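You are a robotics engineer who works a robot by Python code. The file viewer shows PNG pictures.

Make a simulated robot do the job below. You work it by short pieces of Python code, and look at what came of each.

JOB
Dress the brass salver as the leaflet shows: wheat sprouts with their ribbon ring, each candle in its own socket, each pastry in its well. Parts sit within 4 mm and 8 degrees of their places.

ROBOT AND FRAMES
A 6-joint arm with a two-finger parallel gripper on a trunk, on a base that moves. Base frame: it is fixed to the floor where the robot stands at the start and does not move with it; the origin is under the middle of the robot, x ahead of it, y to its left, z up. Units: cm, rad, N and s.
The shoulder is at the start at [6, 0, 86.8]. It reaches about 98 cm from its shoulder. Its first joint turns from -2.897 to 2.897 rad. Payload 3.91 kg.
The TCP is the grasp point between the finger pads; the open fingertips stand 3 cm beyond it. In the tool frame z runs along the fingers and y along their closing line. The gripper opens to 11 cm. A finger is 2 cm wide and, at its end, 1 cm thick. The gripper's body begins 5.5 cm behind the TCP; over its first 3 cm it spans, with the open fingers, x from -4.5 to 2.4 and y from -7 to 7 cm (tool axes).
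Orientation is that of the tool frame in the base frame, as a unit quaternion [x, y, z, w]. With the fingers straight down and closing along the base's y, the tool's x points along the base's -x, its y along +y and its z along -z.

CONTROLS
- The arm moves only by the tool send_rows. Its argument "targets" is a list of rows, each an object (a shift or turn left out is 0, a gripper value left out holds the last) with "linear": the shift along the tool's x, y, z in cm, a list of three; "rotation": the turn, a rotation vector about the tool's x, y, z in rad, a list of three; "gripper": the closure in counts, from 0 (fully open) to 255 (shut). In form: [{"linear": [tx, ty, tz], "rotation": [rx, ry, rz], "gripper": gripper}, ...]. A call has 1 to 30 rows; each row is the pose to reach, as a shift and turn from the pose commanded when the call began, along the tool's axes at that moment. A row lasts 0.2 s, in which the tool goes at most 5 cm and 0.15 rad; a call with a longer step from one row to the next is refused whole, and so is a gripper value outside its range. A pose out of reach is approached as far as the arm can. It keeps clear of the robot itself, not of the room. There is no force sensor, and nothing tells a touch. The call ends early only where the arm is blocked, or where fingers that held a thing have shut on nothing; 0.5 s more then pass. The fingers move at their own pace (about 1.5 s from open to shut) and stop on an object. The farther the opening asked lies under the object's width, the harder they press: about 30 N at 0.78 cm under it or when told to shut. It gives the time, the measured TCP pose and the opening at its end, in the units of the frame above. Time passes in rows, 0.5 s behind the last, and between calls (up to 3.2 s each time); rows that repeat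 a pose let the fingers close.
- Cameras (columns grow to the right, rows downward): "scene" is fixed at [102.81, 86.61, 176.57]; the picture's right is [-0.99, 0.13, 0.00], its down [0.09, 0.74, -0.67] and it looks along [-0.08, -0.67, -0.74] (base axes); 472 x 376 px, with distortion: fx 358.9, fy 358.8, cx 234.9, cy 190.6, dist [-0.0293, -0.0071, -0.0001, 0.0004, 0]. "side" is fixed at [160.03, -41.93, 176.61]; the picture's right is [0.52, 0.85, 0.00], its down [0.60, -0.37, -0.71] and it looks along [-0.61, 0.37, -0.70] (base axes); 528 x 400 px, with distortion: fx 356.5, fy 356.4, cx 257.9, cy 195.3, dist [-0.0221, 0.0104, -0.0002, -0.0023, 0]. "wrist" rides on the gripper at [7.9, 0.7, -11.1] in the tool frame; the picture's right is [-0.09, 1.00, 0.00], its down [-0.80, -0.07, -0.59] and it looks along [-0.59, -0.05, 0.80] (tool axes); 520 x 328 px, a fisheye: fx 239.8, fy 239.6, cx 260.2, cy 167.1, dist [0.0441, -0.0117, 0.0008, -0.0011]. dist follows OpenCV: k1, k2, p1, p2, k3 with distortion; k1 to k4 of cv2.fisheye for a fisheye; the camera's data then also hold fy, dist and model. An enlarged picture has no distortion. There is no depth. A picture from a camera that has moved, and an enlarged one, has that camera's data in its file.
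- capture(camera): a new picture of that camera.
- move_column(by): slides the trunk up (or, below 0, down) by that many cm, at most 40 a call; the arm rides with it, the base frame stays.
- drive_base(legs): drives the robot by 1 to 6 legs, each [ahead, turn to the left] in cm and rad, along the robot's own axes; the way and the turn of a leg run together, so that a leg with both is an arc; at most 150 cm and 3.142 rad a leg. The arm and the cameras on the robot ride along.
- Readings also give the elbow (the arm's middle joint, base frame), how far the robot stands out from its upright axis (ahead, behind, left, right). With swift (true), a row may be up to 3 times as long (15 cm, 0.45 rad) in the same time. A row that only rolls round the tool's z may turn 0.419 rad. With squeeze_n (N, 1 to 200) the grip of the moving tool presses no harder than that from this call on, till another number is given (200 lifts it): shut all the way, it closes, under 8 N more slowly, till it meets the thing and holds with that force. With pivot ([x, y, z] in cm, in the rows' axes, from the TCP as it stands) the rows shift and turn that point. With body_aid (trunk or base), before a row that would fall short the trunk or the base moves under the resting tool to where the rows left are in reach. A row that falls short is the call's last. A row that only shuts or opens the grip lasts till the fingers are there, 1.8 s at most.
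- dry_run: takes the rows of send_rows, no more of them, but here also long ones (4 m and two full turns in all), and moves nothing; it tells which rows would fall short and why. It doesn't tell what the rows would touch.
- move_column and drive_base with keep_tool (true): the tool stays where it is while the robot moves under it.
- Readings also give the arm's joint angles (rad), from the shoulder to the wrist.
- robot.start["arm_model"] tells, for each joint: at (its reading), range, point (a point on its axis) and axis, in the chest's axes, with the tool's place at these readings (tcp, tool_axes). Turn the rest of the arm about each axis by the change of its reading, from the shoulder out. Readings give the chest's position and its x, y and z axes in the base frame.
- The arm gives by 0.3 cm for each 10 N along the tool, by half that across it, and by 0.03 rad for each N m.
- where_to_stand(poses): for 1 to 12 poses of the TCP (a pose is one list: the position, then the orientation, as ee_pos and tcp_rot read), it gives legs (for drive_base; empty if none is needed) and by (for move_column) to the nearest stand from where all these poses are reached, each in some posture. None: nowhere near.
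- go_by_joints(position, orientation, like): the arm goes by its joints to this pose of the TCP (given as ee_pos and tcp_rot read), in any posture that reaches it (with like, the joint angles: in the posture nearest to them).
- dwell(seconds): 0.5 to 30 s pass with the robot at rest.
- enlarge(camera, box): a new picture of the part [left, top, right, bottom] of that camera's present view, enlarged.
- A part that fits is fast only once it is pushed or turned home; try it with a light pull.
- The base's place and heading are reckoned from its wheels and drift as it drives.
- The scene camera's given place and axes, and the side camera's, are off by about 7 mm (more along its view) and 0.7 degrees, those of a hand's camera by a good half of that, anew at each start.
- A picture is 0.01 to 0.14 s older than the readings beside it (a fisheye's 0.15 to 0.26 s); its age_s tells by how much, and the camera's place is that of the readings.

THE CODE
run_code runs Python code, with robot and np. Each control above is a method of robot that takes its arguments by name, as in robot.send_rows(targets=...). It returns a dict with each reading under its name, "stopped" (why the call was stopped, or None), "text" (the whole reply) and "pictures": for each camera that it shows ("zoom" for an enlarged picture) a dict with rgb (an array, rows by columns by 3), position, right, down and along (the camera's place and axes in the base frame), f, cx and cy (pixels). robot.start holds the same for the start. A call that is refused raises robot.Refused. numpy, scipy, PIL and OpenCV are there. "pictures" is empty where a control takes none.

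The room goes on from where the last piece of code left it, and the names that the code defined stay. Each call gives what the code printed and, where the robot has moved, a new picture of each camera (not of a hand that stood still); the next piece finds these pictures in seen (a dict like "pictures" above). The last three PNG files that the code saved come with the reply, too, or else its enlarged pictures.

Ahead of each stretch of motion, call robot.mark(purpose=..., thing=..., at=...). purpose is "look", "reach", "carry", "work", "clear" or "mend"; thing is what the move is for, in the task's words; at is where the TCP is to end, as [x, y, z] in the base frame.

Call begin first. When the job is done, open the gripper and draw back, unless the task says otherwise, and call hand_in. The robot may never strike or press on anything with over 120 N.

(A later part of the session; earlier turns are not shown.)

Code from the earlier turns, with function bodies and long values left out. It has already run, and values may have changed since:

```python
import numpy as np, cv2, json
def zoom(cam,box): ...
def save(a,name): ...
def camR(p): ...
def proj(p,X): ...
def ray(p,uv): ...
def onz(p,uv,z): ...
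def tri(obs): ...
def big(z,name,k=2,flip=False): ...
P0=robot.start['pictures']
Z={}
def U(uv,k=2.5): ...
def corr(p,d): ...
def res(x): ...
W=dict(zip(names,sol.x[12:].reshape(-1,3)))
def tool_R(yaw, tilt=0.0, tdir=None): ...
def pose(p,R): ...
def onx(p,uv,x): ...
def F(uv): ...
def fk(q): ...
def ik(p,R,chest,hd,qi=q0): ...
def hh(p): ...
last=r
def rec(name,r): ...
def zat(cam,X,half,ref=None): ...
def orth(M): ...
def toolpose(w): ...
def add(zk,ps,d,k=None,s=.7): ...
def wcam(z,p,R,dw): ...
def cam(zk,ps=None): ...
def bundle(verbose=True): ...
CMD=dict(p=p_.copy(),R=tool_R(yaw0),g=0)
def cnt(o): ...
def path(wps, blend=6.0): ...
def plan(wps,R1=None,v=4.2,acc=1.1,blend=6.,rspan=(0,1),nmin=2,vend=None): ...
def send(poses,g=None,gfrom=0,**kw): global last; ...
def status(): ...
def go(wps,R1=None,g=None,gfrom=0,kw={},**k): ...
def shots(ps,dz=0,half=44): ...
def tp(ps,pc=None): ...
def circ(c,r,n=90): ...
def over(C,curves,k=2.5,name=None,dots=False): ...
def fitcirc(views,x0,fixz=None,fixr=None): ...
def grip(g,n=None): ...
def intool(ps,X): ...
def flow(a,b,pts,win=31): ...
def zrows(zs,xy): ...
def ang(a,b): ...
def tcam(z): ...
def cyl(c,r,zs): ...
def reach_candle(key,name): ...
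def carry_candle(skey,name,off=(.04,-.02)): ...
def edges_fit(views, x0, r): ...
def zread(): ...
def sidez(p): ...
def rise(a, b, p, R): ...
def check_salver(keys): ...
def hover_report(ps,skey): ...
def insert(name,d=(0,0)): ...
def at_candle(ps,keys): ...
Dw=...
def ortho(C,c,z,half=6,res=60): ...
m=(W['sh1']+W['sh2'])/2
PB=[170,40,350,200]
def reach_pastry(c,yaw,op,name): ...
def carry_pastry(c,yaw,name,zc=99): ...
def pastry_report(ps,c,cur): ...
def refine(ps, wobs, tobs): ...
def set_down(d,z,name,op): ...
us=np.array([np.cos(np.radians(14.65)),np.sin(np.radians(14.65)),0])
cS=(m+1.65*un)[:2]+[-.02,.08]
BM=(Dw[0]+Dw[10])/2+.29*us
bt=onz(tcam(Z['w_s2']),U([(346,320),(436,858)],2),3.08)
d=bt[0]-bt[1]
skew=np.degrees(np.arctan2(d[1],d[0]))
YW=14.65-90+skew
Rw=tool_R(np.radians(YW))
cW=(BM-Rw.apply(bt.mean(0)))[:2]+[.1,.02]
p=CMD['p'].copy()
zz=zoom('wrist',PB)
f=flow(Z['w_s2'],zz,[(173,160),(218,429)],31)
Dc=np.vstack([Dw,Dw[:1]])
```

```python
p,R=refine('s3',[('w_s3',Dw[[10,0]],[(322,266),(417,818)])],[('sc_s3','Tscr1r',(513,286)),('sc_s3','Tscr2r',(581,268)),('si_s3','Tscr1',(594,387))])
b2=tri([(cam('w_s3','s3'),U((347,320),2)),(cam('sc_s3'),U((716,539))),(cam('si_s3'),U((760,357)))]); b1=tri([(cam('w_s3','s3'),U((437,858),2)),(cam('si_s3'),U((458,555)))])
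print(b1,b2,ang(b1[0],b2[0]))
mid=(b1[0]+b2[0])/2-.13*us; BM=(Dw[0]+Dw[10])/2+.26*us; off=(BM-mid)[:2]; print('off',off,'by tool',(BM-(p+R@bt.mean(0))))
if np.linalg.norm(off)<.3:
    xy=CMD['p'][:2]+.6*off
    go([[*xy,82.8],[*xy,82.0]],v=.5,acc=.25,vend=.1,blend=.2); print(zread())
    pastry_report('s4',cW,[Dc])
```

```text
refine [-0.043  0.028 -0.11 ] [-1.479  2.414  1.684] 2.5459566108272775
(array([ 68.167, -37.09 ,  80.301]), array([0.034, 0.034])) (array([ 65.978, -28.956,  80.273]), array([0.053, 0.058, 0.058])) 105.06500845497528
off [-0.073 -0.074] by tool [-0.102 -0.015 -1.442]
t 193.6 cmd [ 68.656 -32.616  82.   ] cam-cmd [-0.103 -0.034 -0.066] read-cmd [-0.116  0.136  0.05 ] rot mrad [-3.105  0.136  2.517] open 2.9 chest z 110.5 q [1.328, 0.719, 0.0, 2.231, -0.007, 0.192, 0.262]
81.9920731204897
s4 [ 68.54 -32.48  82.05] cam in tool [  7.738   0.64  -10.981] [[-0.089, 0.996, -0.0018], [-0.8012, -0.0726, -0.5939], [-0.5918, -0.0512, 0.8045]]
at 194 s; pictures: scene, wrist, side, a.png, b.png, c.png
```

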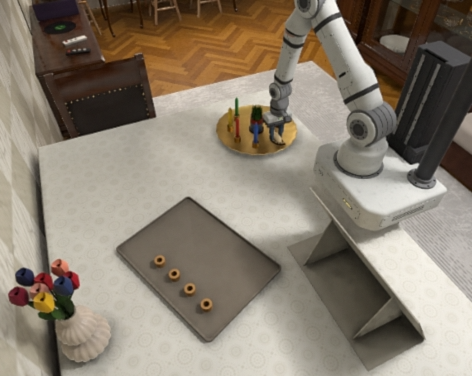

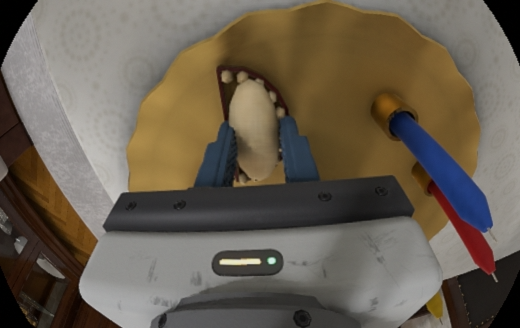

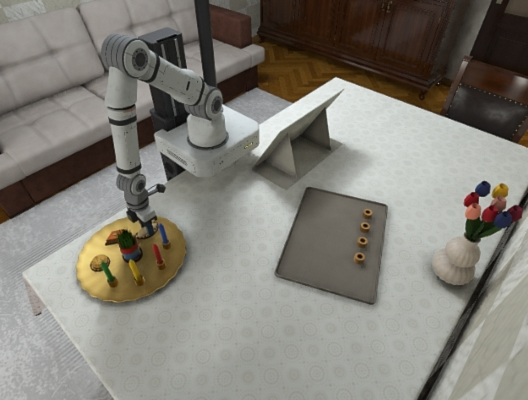

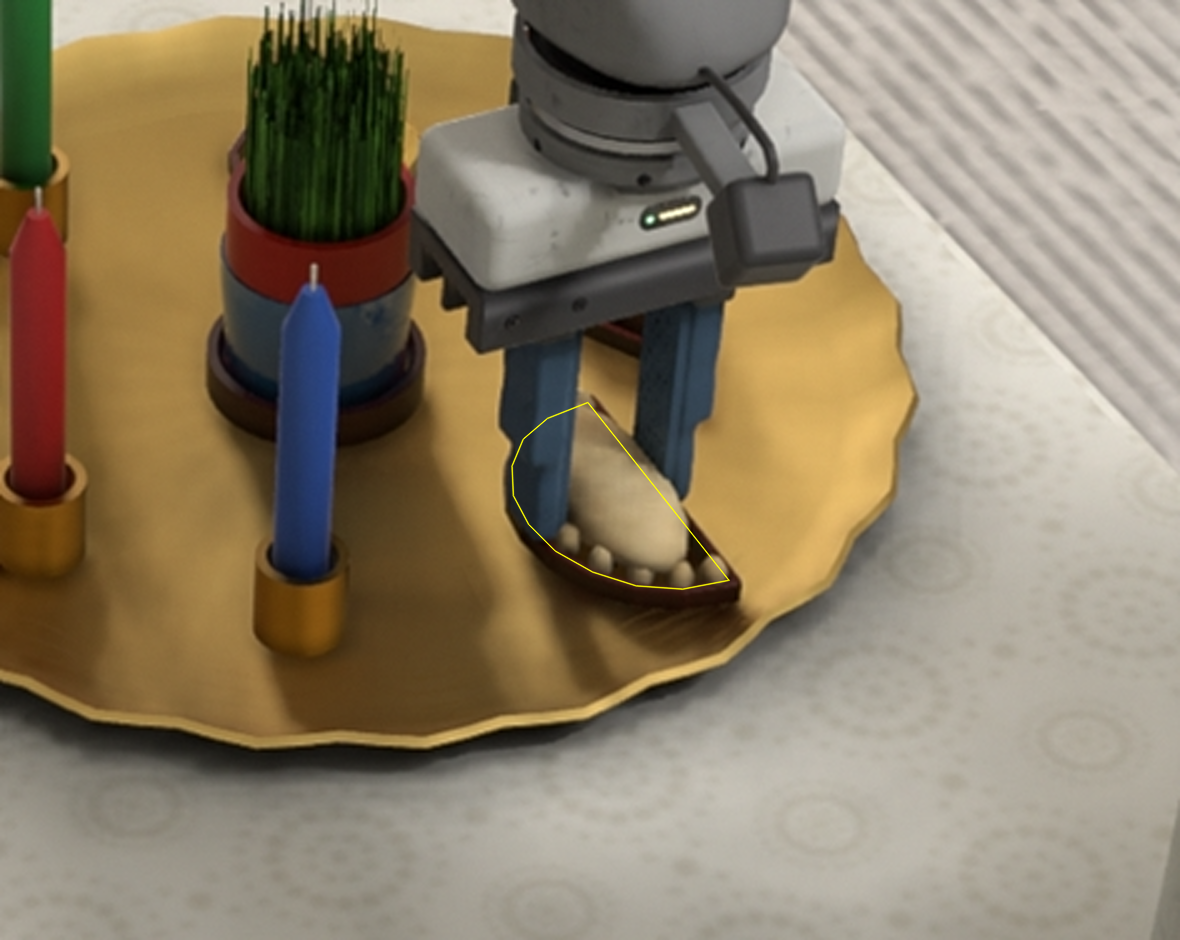

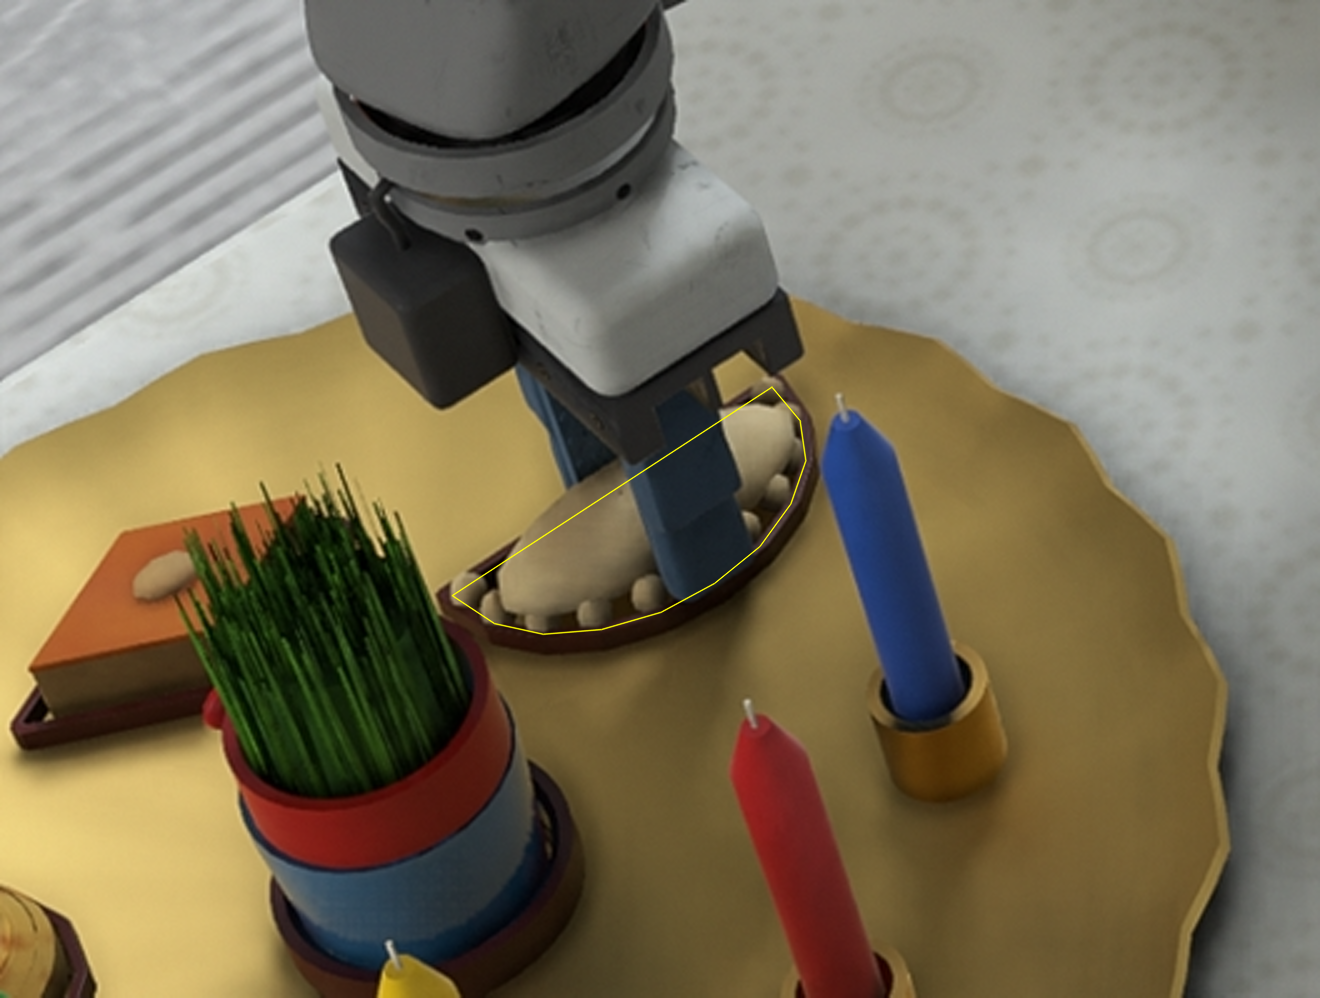

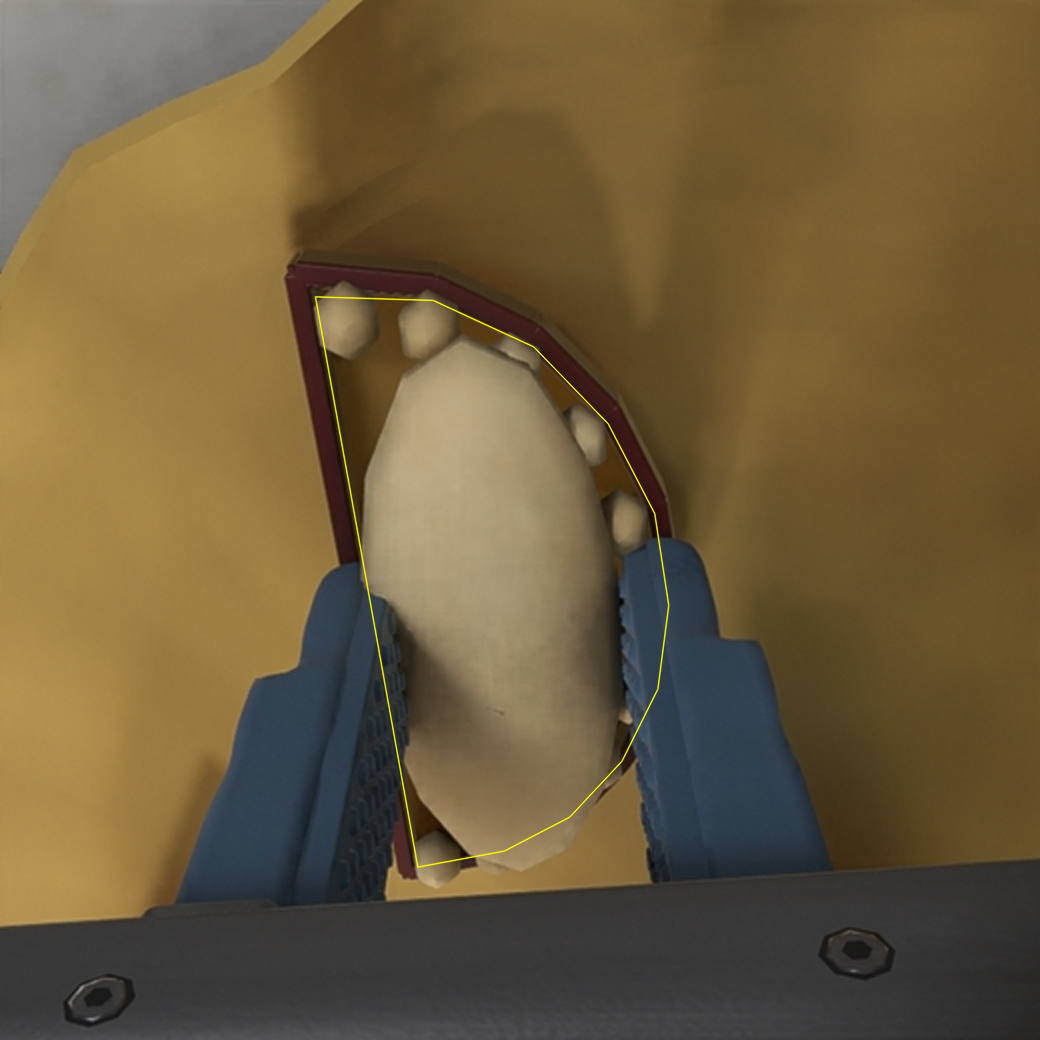

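```python
robot.mark(purpose='clear',thing='half-moon pastry',at=[*map(float,xy),103.0])
grip(cnt(5.6))
if last['opening']>5:
    ps=plan([[*xy,103]],v=4,acc=1.0); k=next(i for i,(q,_) in enumerate(ps) if q[2]>97)
    send(ps,0,k)
    rec('e1',last); Z['w_e1']=zoom('wrist',[195,30,365,185]); big(Z['w_e1'],'c.png',2)
    Z['sc_e1']=zat('scene',[75,-39,83],44); Z['si_e1']=zat('side',[76,-40,82],52)
    big(Z['sc_e1'],'a.png',2.5); big(Z['si_e1'],'b.png',2.5)
```

```text
t 194.6 cmd [ 68.656 -32.616  82.   ] cam-cmd [-0.104 -0.024 -0.046] read-cmd [-0.116  0.136  0.07 ] rot mrad [-3.065  0.176  2.484] open 5.6 chest z 110.5 q [1.328, 0.717, 0.0, 2.231, -0.007, 0.192, 0.262]
t 197.1 cmd [ 68.656 -32.616 103.   ] cam-cmd [ 0.009  0.14  -0.007] read-cmd [-0.056  0.016 -0.03 ] rot mrad [-1.073 -3.658  3.833] open 10.96 chest z 110.5 q [1.33, 0.223, 0.0, 2.192, 0.007, 0.724, 0.248]
e1 [ 68.6  -32.6  102.97] cam in tool [  8.018   0.806 -11.111] [[-0.0876, 0.9961, 0.0027], [-0.8008, -0.0688, -0.5948], [-0.5924, -0.0542, 0.8038]]
at 197 s; pictures: scene, wrist, side, c.png, a.png, b.png
```

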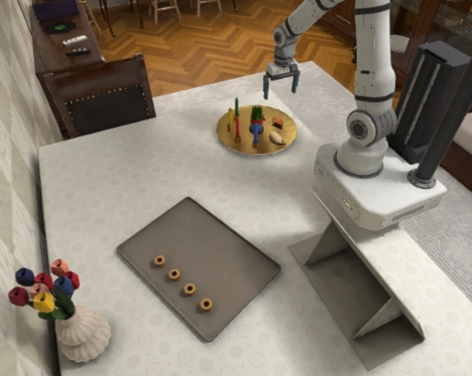

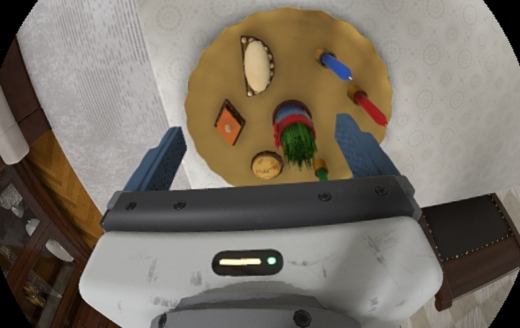

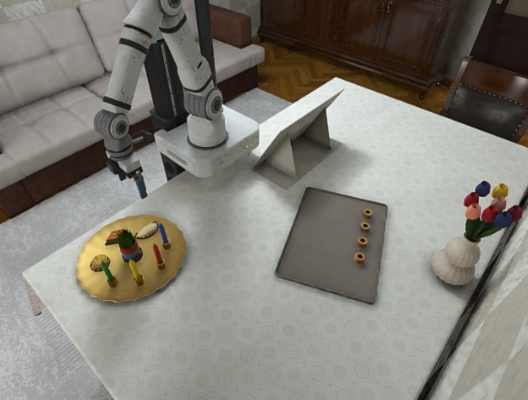

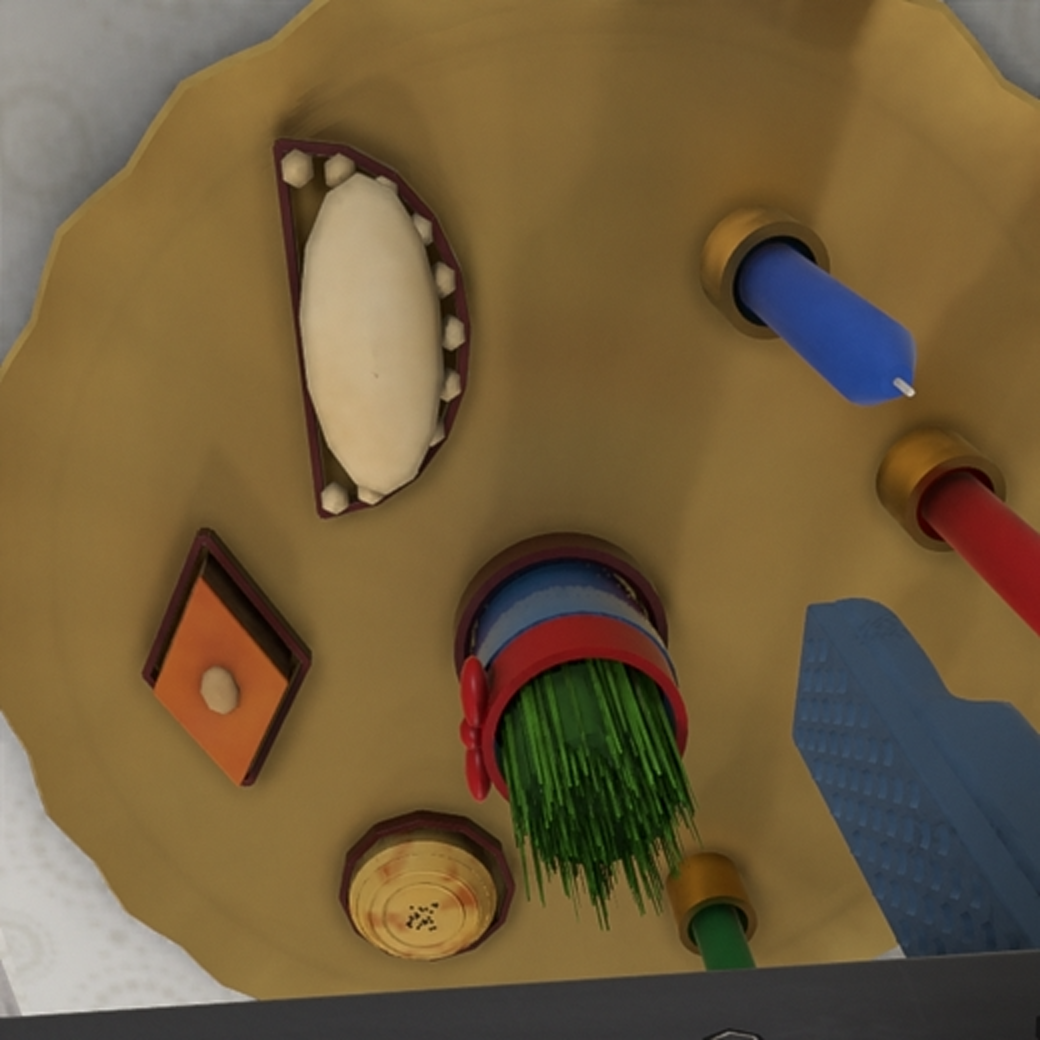

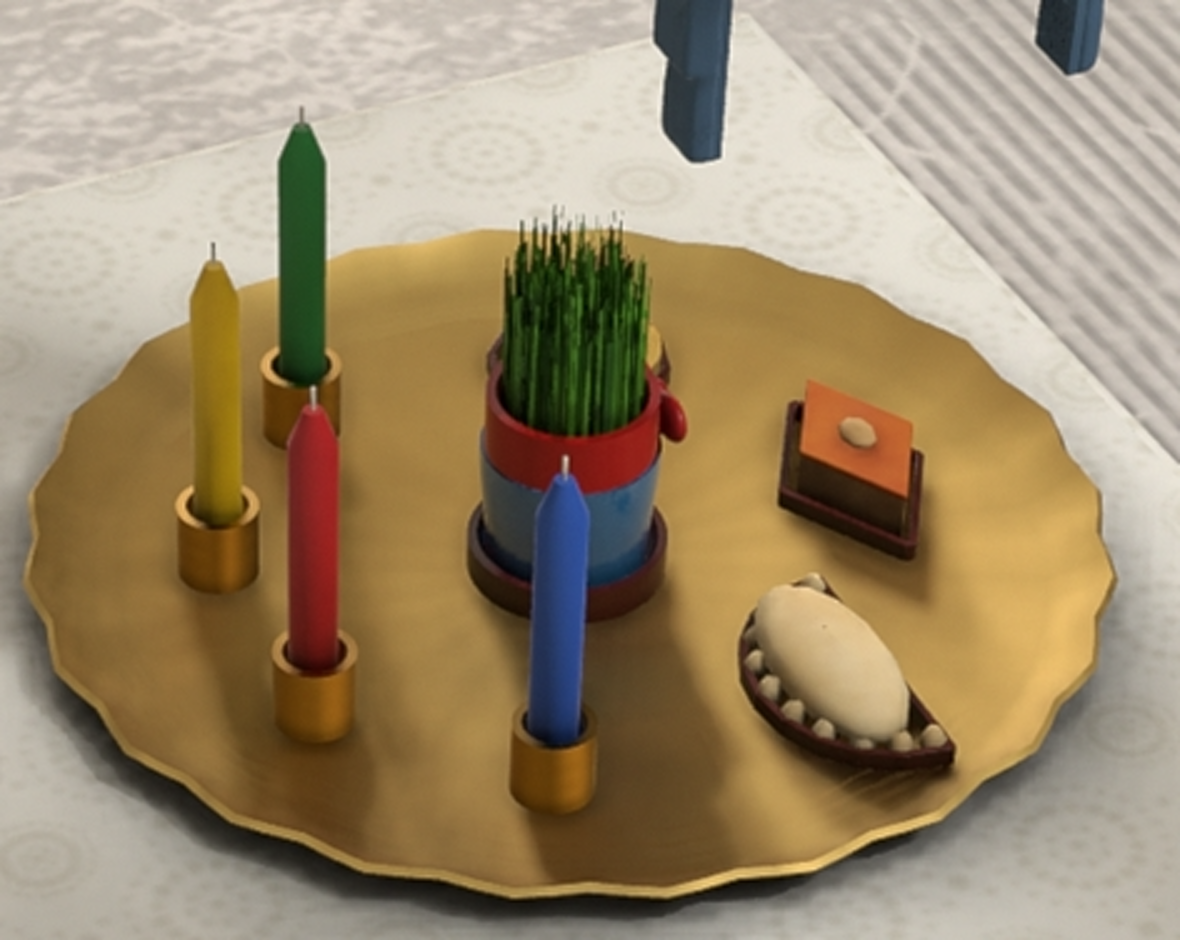

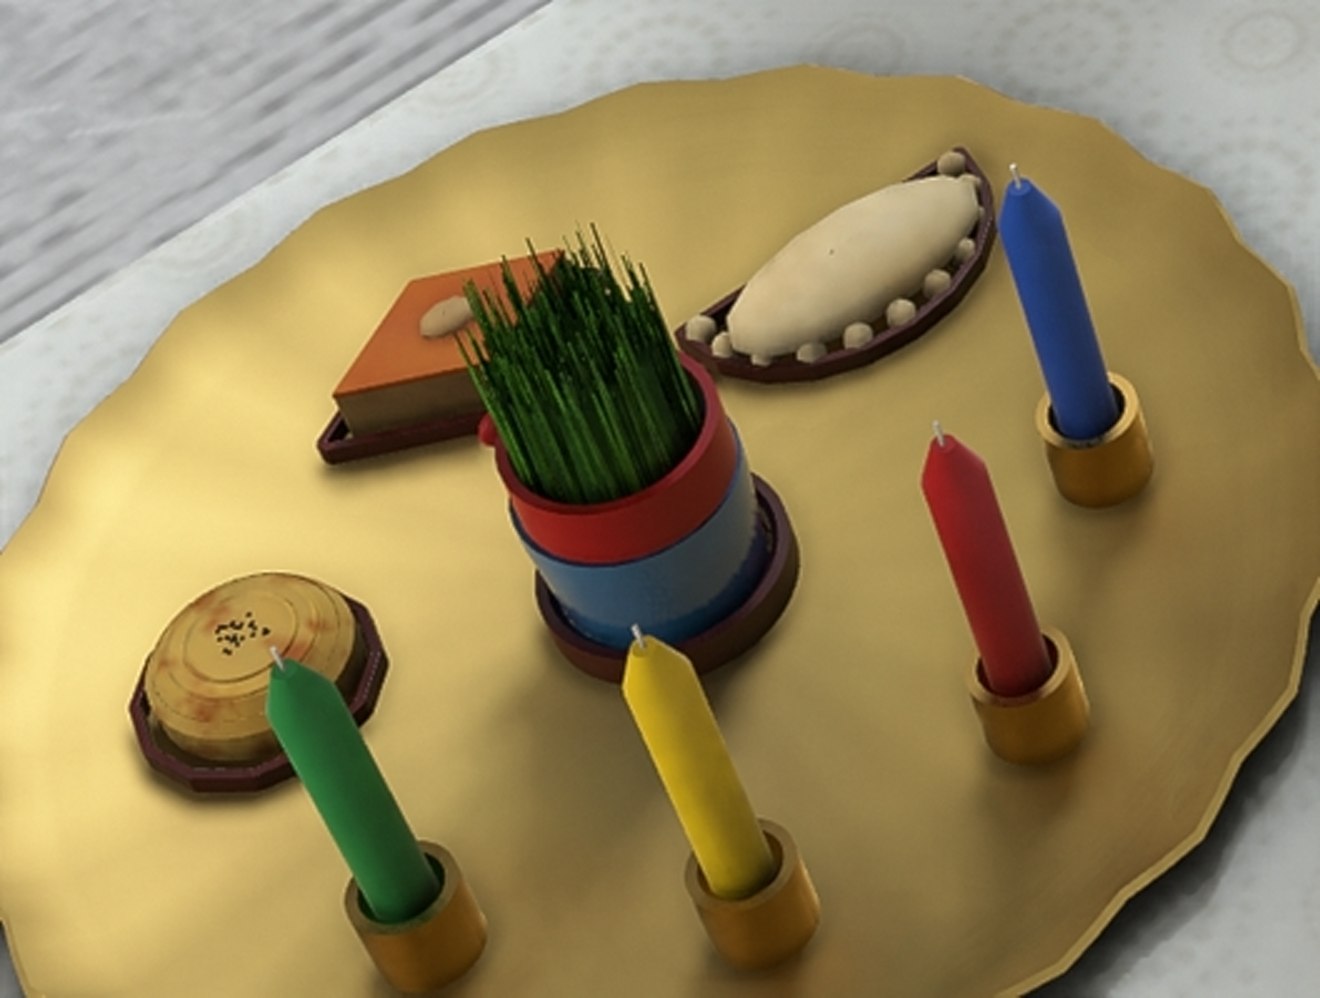

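```python
refine('e1',[('w_e1',np.array([W['wD2'],W['wD1'],W['wd3'],W['wd4'],W['wd2']]),[(280,148),(323,513),(205,535),(306,661),(148,677)])],[])
C=cam('w_e1','e1'); S=cam('sc_e1'); I=cam('si_e1')
for k,a,b in [('sG',(302,108),(274,649)),('sY',(213,244),(635,627)),('sR',(313,388),(937,424)),('sB',(566,457),(1013,166))]:
    X,e=tri([(S,U(a)),(I,U(b))]); print(k,'wick off',X[:2]-W[k][:2],'z',round(X[2],2))
b2=tri([(C,U((297,168),2)),(S,U((934,738))),(I,U((951,165)))])[0]; b1=tri([(C,U((335,498),2)),(S,U((813,586))),(I,U((701,329)))])[0]
print('half-moon off',(b1+b2)/2-BM,'angle',ang(b1,b2)-104.65,b1[2],b2[2])
e=onz(C,U([(471,657),(480,800)],2),84.05); print('bow angle',ang(e[1],e[0])-104.65)
x,er=fitcirc([(C,U([(580,642),(688,728),(482,745),(520,665),(650,668)],2)),(S,U([(486,388),(661,392),(572,443)])),(I,U([(496,455),(718,402),(590,514)]))],[75.5,-40.5,85,2.8]); print('ring',x,x[:2]-W['cen'][:2],er)
now=robot.capture(camera='scene')['pictures']['scene']
save(np.hstack([P0['scene']['rgb'],now['rgb']]),'a.png')
print('tray, holders, leaflet, vase shift px',flow(P0['scene'],now,[(117,250),(281,268),(208,341),(288,247),(369,371),(85,335)],15).ravel())
```

```text
refine [-0.051  0.019 -0.002] [ 0.476  0.974 -1.06 ] 1.3522305186641859
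sG wick off [-0.03  -0.037] z 90.66
sY wick off [-0.043 -0.031] z 90.69
sR wick off [0.035 0.023] z 90.71
sB wick off [0.053 0.031] z 90.73
half-moon off [-0.02  -0.009  0.118] angle 0.2992625490070395 78.86335189776133 78.84561312655228
bow angle 0.6855873418176941
ring [ 75.477 -40.524  84.912   2.803] [-0.009  0.01 ] 0.13451958265434927
tray, holders, leaflet, vase shift px [ 0.212 -0.079 -0.268 -0.081 -0.091 -0.251  0.198 -0.238 -0.133 -0.55   0.424  0.88 ]
at 197 s; pictures: a.png
```

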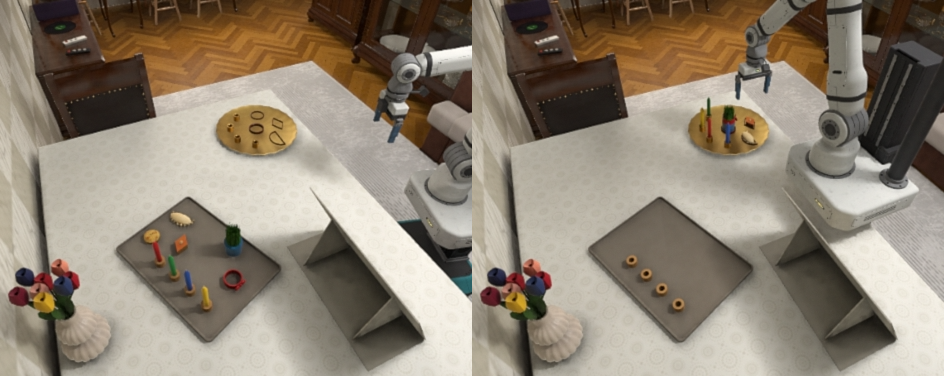

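```python
from PIL import Image
for cam in ("scene","side"):
    r = robot.capture(camera=cam)
    im = Image.fromarray(r["pictures"][cam]["rgb"])
    im.resize((im.width*2, im.height*2), Image.LANCZOS).save(f"final_{cam}.png")
print(r["text"][:800])
```

```text
taken
at 197 s; pictures: final_scene.png, final_side.png
```

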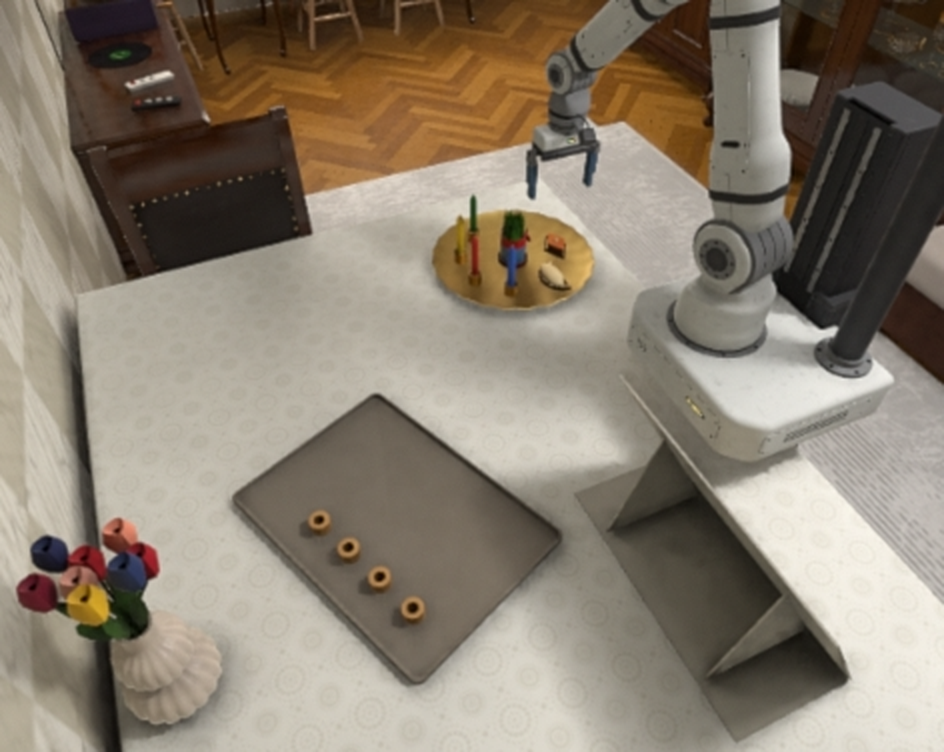

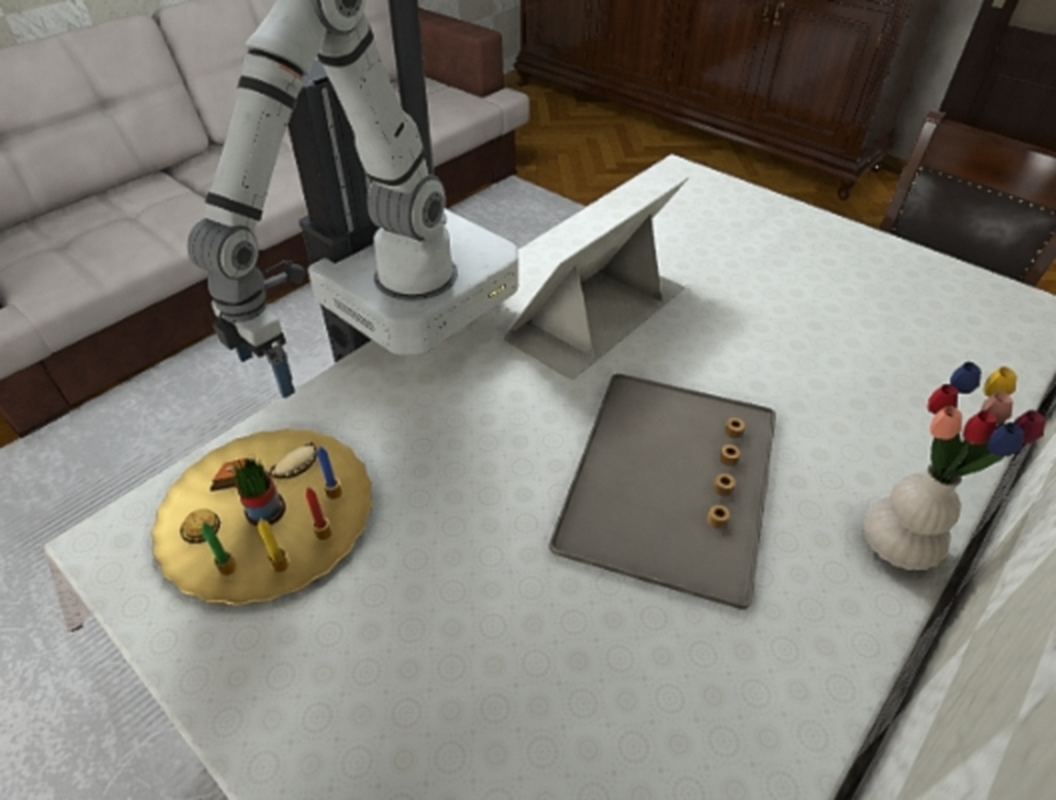

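Request:
hand_in()

```text
Handed in.
```

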